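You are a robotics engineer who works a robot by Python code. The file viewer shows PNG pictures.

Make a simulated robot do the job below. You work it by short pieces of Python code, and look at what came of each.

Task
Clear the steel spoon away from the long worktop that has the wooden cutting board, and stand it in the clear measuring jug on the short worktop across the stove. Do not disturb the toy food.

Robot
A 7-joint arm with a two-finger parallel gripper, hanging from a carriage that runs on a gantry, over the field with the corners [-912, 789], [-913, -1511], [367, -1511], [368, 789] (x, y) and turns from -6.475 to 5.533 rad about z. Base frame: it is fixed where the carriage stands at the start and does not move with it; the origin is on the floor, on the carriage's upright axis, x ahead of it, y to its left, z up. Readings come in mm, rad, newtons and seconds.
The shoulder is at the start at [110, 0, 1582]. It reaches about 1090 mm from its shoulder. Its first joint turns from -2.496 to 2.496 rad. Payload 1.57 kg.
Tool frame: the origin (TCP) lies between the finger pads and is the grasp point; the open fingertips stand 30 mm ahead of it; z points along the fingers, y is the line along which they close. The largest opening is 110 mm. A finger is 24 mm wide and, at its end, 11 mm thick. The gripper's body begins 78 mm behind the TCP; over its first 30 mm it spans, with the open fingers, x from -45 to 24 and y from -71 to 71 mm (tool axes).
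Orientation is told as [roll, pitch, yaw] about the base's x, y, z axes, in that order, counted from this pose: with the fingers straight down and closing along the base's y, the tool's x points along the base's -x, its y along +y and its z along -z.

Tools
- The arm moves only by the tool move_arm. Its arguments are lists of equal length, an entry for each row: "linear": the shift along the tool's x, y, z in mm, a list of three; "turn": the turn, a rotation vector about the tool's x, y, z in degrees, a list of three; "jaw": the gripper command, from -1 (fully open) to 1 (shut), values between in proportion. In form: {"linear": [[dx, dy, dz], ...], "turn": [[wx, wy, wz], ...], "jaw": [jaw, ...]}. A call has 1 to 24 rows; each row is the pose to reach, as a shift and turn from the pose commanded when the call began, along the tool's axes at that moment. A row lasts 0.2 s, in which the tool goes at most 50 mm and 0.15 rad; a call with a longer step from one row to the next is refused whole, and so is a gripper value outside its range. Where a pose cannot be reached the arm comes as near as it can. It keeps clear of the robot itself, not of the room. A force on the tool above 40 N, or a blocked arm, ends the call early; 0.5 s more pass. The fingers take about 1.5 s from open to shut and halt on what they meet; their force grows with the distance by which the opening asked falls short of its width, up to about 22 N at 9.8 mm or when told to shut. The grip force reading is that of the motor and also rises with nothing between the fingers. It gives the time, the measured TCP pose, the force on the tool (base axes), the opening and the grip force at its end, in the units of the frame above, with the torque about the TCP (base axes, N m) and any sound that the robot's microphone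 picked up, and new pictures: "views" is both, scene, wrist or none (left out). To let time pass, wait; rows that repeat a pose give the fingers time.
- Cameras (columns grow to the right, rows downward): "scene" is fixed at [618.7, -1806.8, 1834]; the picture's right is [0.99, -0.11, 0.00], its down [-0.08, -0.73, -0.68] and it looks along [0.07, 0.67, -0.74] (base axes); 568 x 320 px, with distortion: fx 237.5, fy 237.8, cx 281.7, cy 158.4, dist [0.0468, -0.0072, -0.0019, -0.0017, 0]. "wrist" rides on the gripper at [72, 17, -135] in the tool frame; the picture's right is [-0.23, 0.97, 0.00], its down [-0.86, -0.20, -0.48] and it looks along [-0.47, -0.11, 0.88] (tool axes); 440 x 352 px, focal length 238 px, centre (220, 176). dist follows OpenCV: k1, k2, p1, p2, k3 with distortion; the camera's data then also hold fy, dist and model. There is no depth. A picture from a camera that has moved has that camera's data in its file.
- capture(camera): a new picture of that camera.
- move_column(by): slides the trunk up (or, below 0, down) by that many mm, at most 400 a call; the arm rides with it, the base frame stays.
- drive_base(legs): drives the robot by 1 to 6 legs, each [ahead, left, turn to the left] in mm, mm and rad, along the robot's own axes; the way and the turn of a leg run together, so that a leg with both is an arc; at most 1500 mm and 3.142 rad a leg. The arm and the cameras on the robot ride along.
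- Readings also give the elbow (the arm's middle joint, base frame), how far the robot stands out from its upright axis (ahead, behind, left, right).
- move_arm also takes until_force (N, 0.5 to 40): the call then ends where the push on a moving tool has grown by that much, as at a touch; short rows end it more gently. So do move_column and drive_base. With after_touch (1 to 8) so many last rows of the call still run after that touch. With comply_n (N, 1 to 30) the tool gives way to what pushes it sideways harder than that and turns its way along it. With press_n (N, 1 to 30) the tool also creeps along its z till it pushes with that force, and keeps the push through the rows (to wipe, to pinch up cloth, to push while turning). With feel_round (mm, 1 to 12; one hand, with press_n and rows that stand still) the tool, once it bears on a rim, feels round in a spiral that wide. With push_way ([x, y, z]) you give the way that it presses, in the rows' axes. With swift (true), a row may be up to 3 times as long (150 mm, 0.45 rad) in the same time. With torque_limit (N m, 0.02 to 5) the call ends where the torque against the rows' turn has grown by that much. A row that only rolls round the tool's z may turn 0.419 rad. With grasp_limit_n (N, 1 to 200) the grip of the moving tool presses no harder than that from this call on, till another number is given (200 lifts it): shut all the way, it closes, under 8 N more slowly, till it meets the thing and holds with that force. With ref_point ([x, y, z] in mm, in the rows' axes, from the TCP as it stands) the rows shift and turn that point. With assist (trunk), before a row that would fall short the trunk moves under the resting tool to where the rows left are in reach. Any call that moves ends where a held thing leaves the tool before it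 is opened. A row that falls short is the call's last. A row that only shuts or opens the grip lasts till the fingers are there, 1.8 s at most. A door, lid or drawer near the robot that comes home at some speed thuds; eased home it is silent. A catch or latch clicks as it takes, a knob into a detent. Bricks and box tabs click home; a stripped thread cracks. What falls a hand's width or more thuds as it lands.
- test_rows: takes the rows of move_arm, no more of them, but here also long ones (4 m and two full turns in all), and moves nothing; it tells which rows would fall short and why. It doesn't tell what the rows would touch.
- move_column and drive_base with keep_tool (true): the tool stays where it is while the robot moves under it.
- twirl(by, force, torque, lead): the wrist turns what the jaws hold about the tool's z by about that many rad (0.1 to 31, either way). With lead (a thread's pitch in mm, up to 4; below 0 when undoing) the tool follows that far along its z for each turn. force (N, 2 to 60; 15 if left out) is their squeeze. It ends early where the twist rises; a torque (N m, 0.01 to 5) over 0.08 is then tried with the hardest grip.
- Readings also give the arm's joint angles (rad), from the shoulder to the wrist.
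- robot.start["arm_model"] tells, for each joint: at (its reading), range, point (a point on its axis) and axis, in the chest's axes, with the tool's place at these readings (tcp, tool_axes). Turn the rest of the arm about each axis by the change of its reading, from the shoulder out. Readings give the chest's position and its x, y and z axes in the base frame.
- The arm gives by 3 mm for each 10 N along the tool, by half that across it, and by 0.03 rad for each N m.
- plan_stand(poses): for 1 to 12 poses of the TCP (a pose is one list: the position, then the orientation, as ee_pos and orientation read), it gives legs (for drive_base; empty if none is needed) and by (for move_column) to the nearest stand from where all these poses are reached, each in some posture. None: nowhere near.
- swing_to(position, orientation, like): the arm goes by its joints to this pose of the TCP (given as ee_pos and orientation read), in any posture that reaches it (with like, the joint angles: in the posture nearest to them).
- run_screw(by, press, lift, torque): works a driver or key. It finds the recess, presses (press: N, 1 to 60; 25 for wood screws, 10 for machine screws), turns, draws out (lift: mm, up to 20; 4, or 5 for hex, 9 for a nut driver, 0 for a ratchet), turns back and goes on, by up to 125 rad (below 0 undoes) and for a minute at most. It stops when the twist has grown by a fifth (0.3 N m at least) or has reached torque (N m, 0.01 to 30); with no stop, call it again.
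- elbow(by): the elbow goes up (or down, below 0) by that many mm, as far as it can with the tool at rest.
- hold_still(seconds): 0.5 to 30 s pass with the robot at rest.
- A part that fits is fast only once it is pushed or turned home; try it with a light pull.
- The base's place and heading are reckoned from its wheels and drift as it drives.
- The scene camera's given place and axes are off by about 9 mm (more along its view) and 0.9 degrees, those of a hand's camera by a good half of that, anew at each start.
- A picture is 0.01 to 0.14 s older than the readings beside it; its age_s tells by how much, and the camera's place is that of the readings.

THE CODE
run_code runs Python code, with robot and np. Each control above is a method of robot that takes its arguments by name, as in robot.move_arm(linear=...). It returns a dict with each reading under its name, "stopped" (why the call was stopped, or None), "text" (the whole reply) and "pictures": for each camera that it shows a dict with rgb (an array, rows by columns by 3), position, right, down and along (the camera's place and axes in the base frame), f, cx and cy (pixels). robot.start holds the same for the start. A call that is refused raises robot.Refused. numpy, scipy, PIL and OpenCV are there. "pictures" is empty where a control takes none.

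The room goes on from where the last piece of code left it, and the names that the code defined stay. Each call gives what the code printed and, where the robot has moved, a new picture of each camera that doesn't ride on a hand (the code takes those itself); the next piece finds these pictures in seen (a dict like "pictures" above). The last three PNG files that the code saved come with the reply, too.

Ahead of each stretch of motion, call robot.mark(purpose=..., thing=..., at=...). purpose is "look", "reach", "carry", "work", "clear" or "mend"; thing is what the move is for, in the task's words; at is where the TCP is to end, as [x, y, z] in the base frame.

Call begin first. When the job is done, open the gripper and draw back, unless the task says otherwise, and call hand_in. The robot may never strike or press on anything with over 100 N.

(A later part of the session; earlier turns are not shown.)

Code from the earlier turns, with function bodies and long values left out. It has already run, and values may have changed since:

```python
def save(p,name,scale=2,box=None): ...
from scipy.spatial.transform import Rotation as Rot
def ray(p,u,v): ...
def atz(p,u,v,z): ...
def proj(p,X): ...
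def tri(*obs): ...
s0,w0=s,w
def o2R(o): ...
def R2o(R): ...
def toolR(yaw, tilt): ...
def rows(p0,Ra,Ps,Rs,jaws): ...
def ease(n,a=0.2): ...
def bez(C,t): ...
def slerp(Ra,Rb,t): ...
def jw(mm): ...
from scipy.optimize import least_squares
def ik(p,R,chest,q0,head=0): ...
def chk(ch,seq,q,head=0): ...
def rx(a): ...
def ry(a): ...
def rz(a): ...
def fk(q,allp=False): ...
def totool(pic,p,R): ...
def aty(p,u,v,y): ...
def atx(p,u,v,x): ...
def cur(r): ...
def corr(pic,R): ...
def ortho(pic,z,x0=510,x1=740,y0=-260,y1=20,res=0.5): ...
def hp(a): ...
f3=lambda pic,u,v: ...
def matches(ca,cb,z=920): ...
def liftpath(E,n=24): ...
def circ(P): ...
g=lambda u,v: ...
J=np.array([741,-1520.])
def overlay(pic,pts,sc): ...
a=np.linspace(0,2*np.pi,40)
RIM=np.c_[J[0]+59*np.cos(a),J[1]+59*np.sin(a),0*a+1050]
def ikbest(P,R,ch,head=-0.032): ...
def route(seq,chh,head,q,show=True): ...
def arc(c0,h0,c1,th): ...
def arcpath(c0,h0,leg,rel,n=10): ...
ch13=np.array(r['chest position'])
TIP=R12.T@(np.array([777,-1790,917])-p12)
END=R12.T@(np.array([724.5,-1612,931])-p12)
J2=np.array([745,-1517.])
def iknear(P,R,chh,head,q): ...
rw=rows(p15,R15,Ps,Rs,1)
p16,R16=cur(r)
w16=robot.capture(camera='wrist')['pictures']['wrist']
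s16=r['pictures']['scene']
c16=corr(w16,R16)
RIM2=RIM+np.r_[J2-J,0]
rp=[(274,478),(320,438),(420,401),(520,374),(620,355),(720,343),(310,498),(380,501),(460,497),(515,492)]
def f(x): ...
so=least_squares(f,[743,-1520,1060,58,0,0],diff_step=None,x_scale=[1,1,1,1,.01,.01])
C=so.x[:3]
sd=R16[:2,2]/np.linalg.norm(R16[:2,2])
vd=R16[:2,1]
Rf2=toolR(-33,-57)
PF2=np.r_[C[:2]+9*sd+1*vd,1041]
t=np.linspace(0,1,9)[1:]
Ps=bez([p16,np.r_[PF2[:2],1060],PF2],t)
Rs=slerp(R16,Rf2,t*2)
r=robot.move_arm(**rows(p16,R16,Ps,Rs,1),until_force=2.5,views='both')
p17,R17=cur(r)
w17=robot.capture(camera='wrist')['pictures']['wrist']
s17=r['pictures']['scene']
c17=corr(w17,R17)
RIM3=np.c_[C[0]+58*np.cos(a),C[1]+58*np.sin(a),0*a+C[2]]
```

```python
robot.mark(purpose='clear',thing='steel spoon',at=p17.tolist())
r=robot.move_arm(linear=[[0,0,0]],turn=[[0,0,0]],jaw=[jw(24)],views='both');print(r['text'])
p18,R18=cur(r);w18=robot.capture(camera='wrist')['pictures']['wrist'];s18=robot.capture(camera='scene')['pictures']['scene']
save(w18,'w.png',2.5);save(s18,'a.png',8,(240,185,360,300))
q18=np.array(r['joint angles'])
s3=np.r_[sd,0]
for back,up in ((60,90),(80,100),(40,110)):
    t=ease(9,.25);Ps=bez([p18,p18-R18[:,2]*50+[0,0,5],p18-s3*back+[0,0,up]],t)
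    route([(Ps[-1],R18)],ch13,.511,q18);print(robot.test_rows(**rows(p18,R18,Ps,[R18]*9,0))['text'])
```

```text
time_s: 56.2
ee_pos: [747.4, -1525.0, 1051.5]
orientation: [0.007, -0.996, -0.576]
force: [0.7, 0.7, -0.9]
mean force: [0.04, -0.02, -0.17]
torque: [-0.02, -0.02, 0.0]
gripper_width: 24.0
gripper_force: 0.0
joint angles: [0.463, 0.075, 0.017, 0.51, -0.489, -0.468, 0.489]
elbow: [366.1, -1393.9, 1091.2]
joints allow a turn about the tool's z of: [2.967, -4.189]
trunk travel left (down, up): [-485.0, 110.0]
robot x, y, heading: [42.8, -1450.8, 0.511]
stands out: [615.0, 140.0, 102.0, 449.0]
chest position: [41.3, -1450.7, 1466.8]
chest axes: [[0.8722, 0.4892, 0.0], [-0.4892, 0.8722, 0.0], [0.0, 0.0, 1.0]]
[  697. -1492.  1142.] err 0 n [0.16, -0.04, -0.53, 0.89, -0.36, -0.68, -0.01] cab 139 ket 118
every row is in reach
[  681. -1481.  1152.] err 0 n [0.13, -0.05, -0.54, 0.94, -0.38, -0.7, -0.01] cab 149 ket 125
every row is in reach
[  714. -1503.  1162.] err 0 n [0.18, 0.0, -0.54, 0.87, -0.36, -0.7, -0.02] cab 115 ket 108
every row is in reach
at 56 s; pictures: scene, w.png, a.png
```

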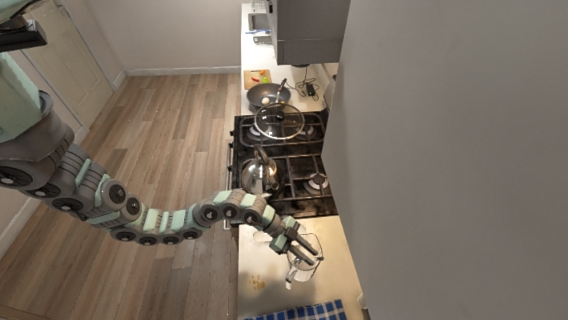

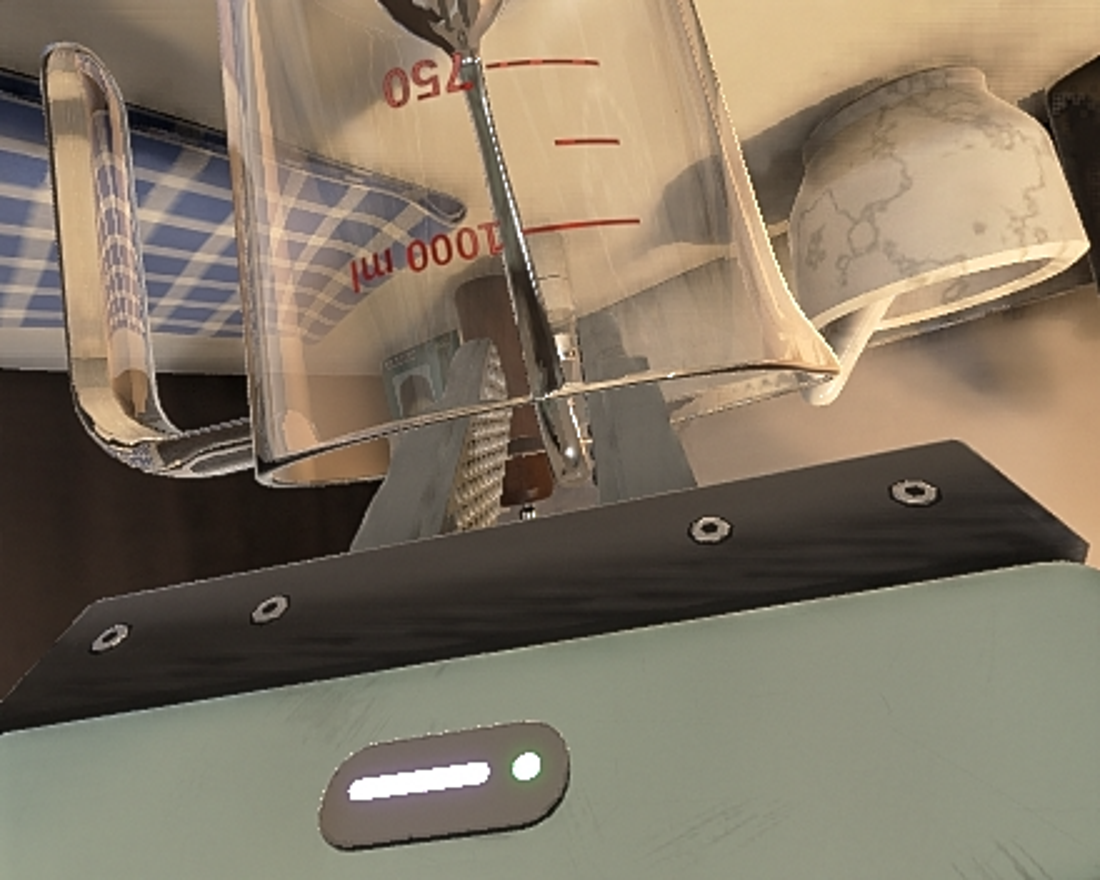

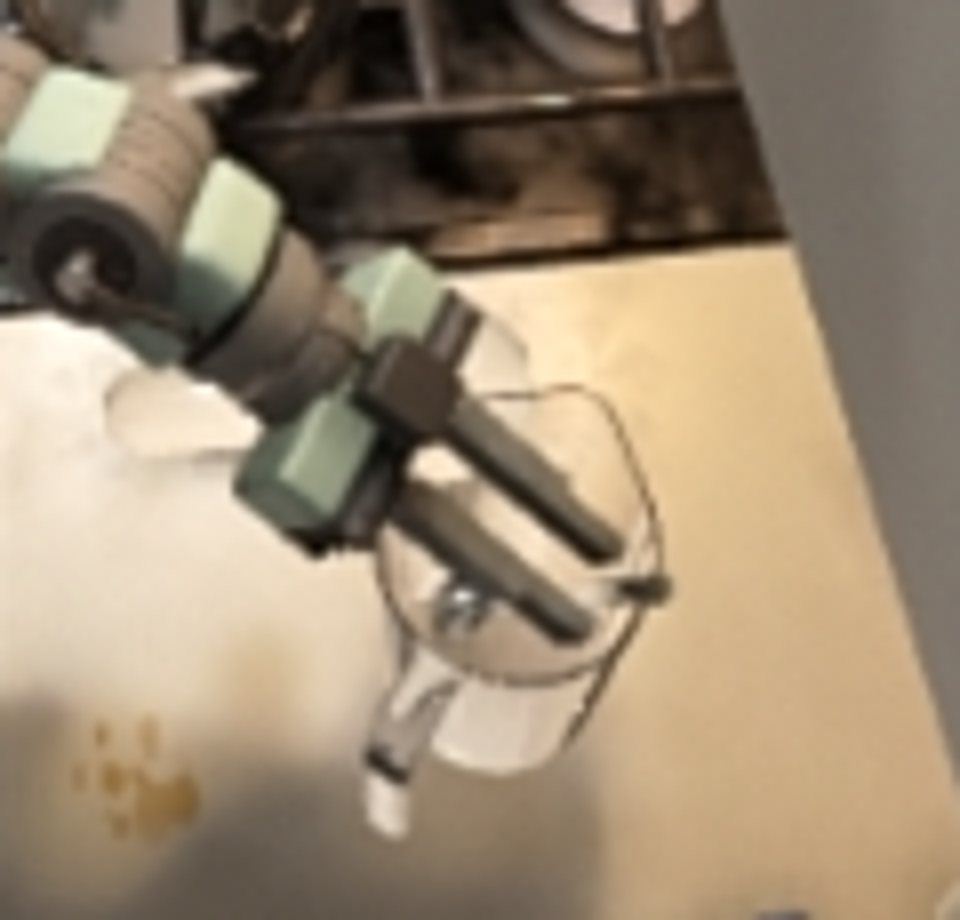

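```python
E=p18-s3*65+[0,0,125];n=11;t=ease(n,.25)
Ps=bez([p18,p18-R18[:,2]*50+[0,0,8],E],t)
jaws=jw(24)+(-1-jw(24))*np.clip((Ps[:,2]-1090)/70,0,1)
rw=rows(p18,R18,Ps,[R18]*n,jaws);tr=robot.test_rows(**rw);print(tr['text'])
robot.mark(purpose='clear',thing='steel spoon',at=E.tolist())
r=robot.move_arm(**rw,views='both');print(r['text'])
w19=robot.capture(camera='wrist')['pictures']['wrist'];s19=robot.capture(camera='scene')['pictures']['scene']
save(w19,'w.png',2.5);save(s19,'a.png',8,(240,185,360,300))
save(np.hstack([s0['rgb'][50:320,215:375],s19['rgb'][50:320,215:375]]),'b.png',4)
```

```text
every row is in reach
time_s: 58.9
ee_pos: [692.9, -1488.3, 1178.0]
orientation: [0.005, -0.991, -0.573]
force: [-0.3, 0.3, -0.4]
torque: [-0.01, -0.02, 0.04]
gripper_width: 110.1
gripper_force: 0.0
joint angles: [0.321, 0.099, -0.037, 0.625, -0.707, -0.616, 0.202]
elbow: [378.1, -1338.4, 1146.7]
joints allow a turn about the tool's z of: [3.142, -3.491]
trunk travel left (down, up): [-485.0, 110.0]
robot x, y, heading: [42.8, -1450.8, 0.511]
stands out: [623.0, 140.0, 100.0, 411.0]
chest position: [42.7, -1451.7, 1466.7]
chest axes: [[0.8722, 0.4892, 0.0], [-0.4892, 0.8722, 0.0], [0.0, 0.0, 1.0]]
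at 59 s; pictures: scene, w.png, a.png, b.png
```

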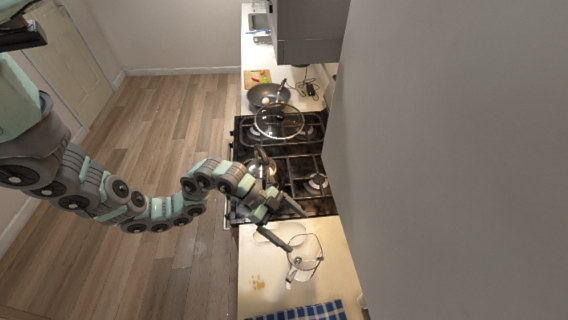

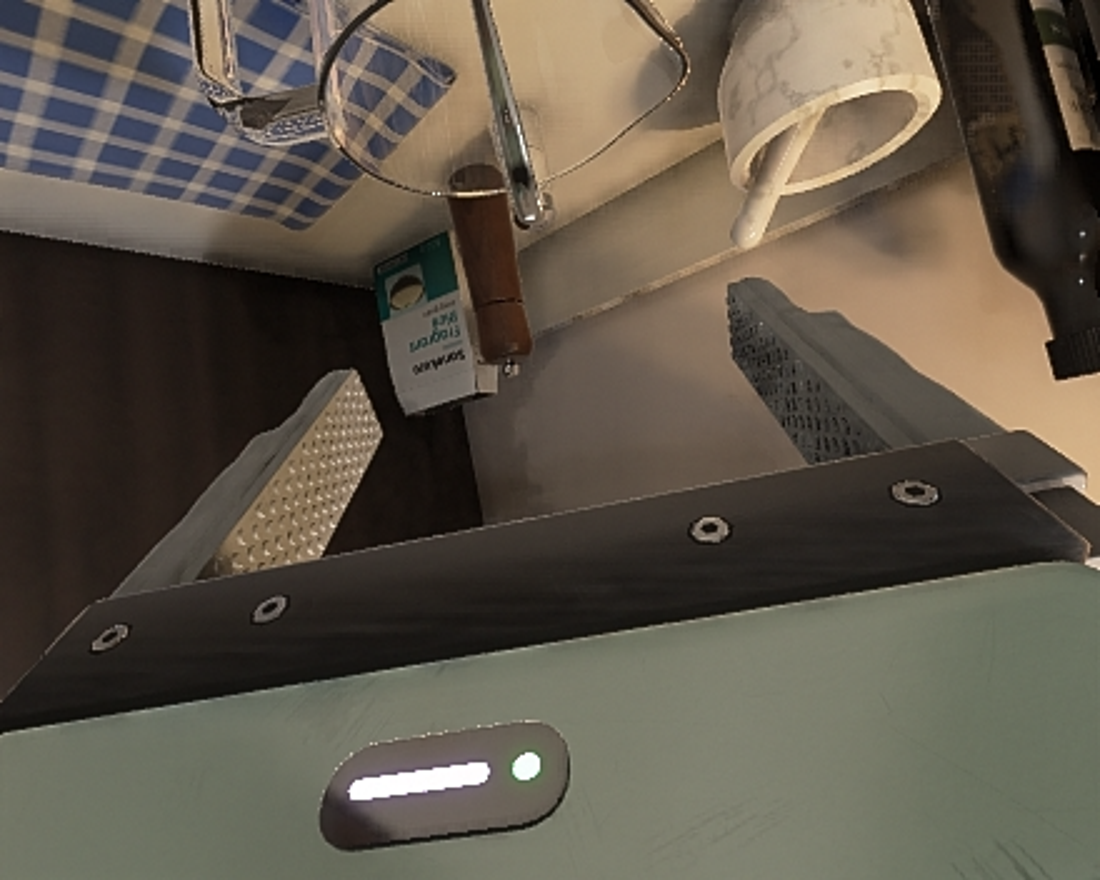

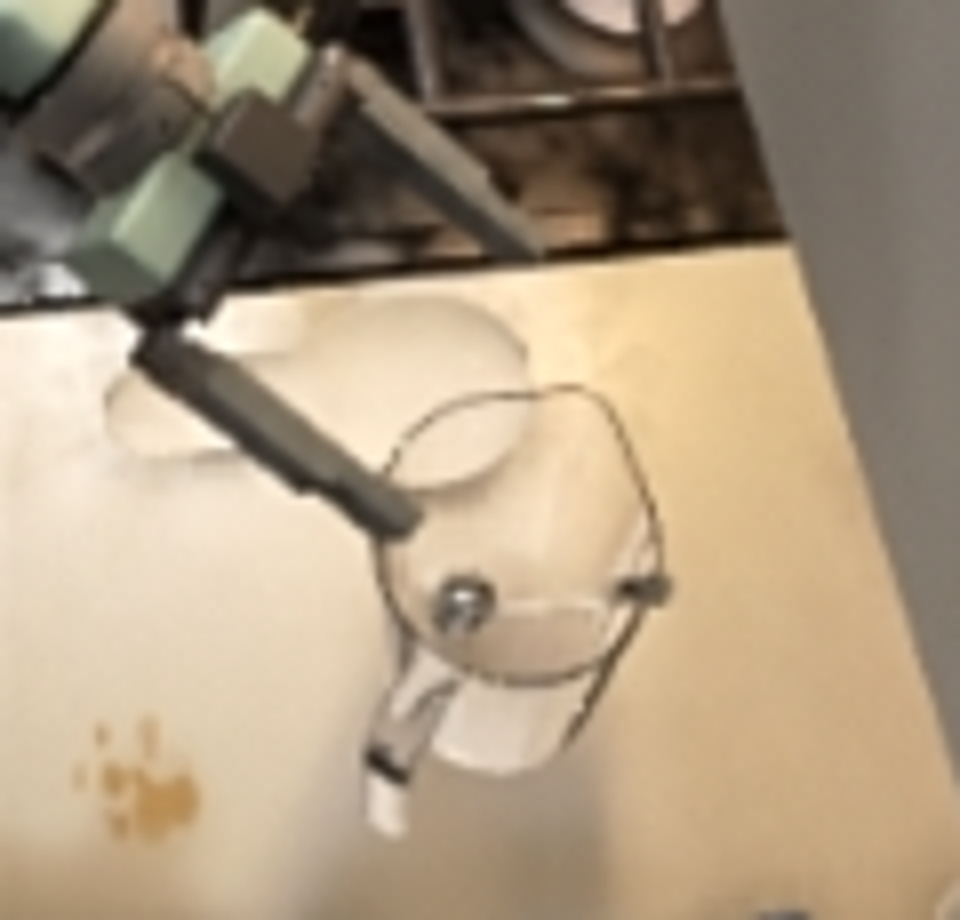

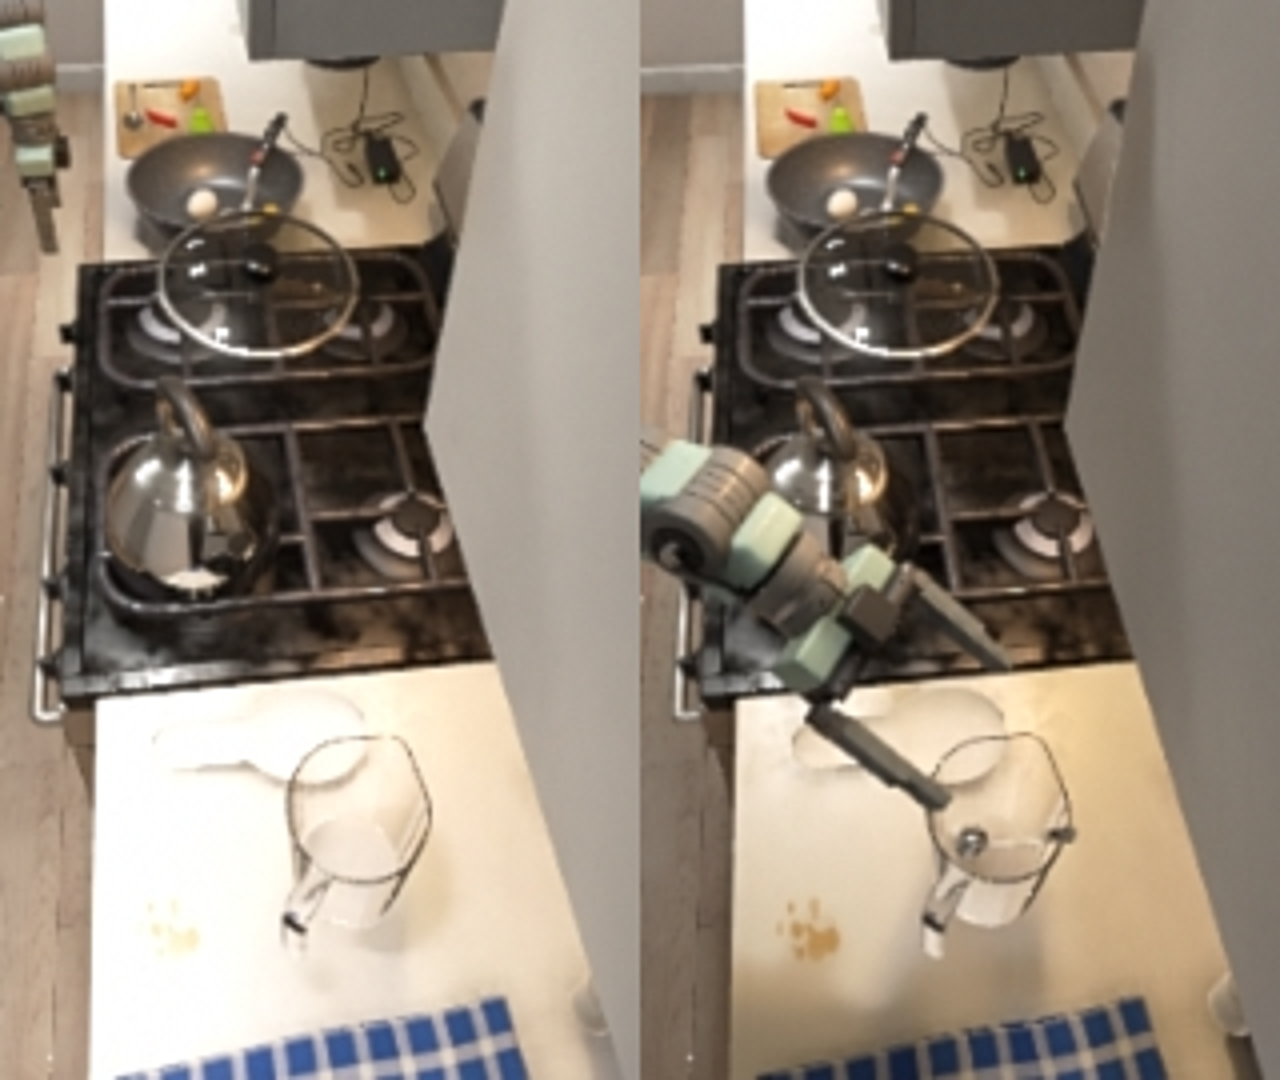

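Request:
hand_in()

```text
Handed in.
```

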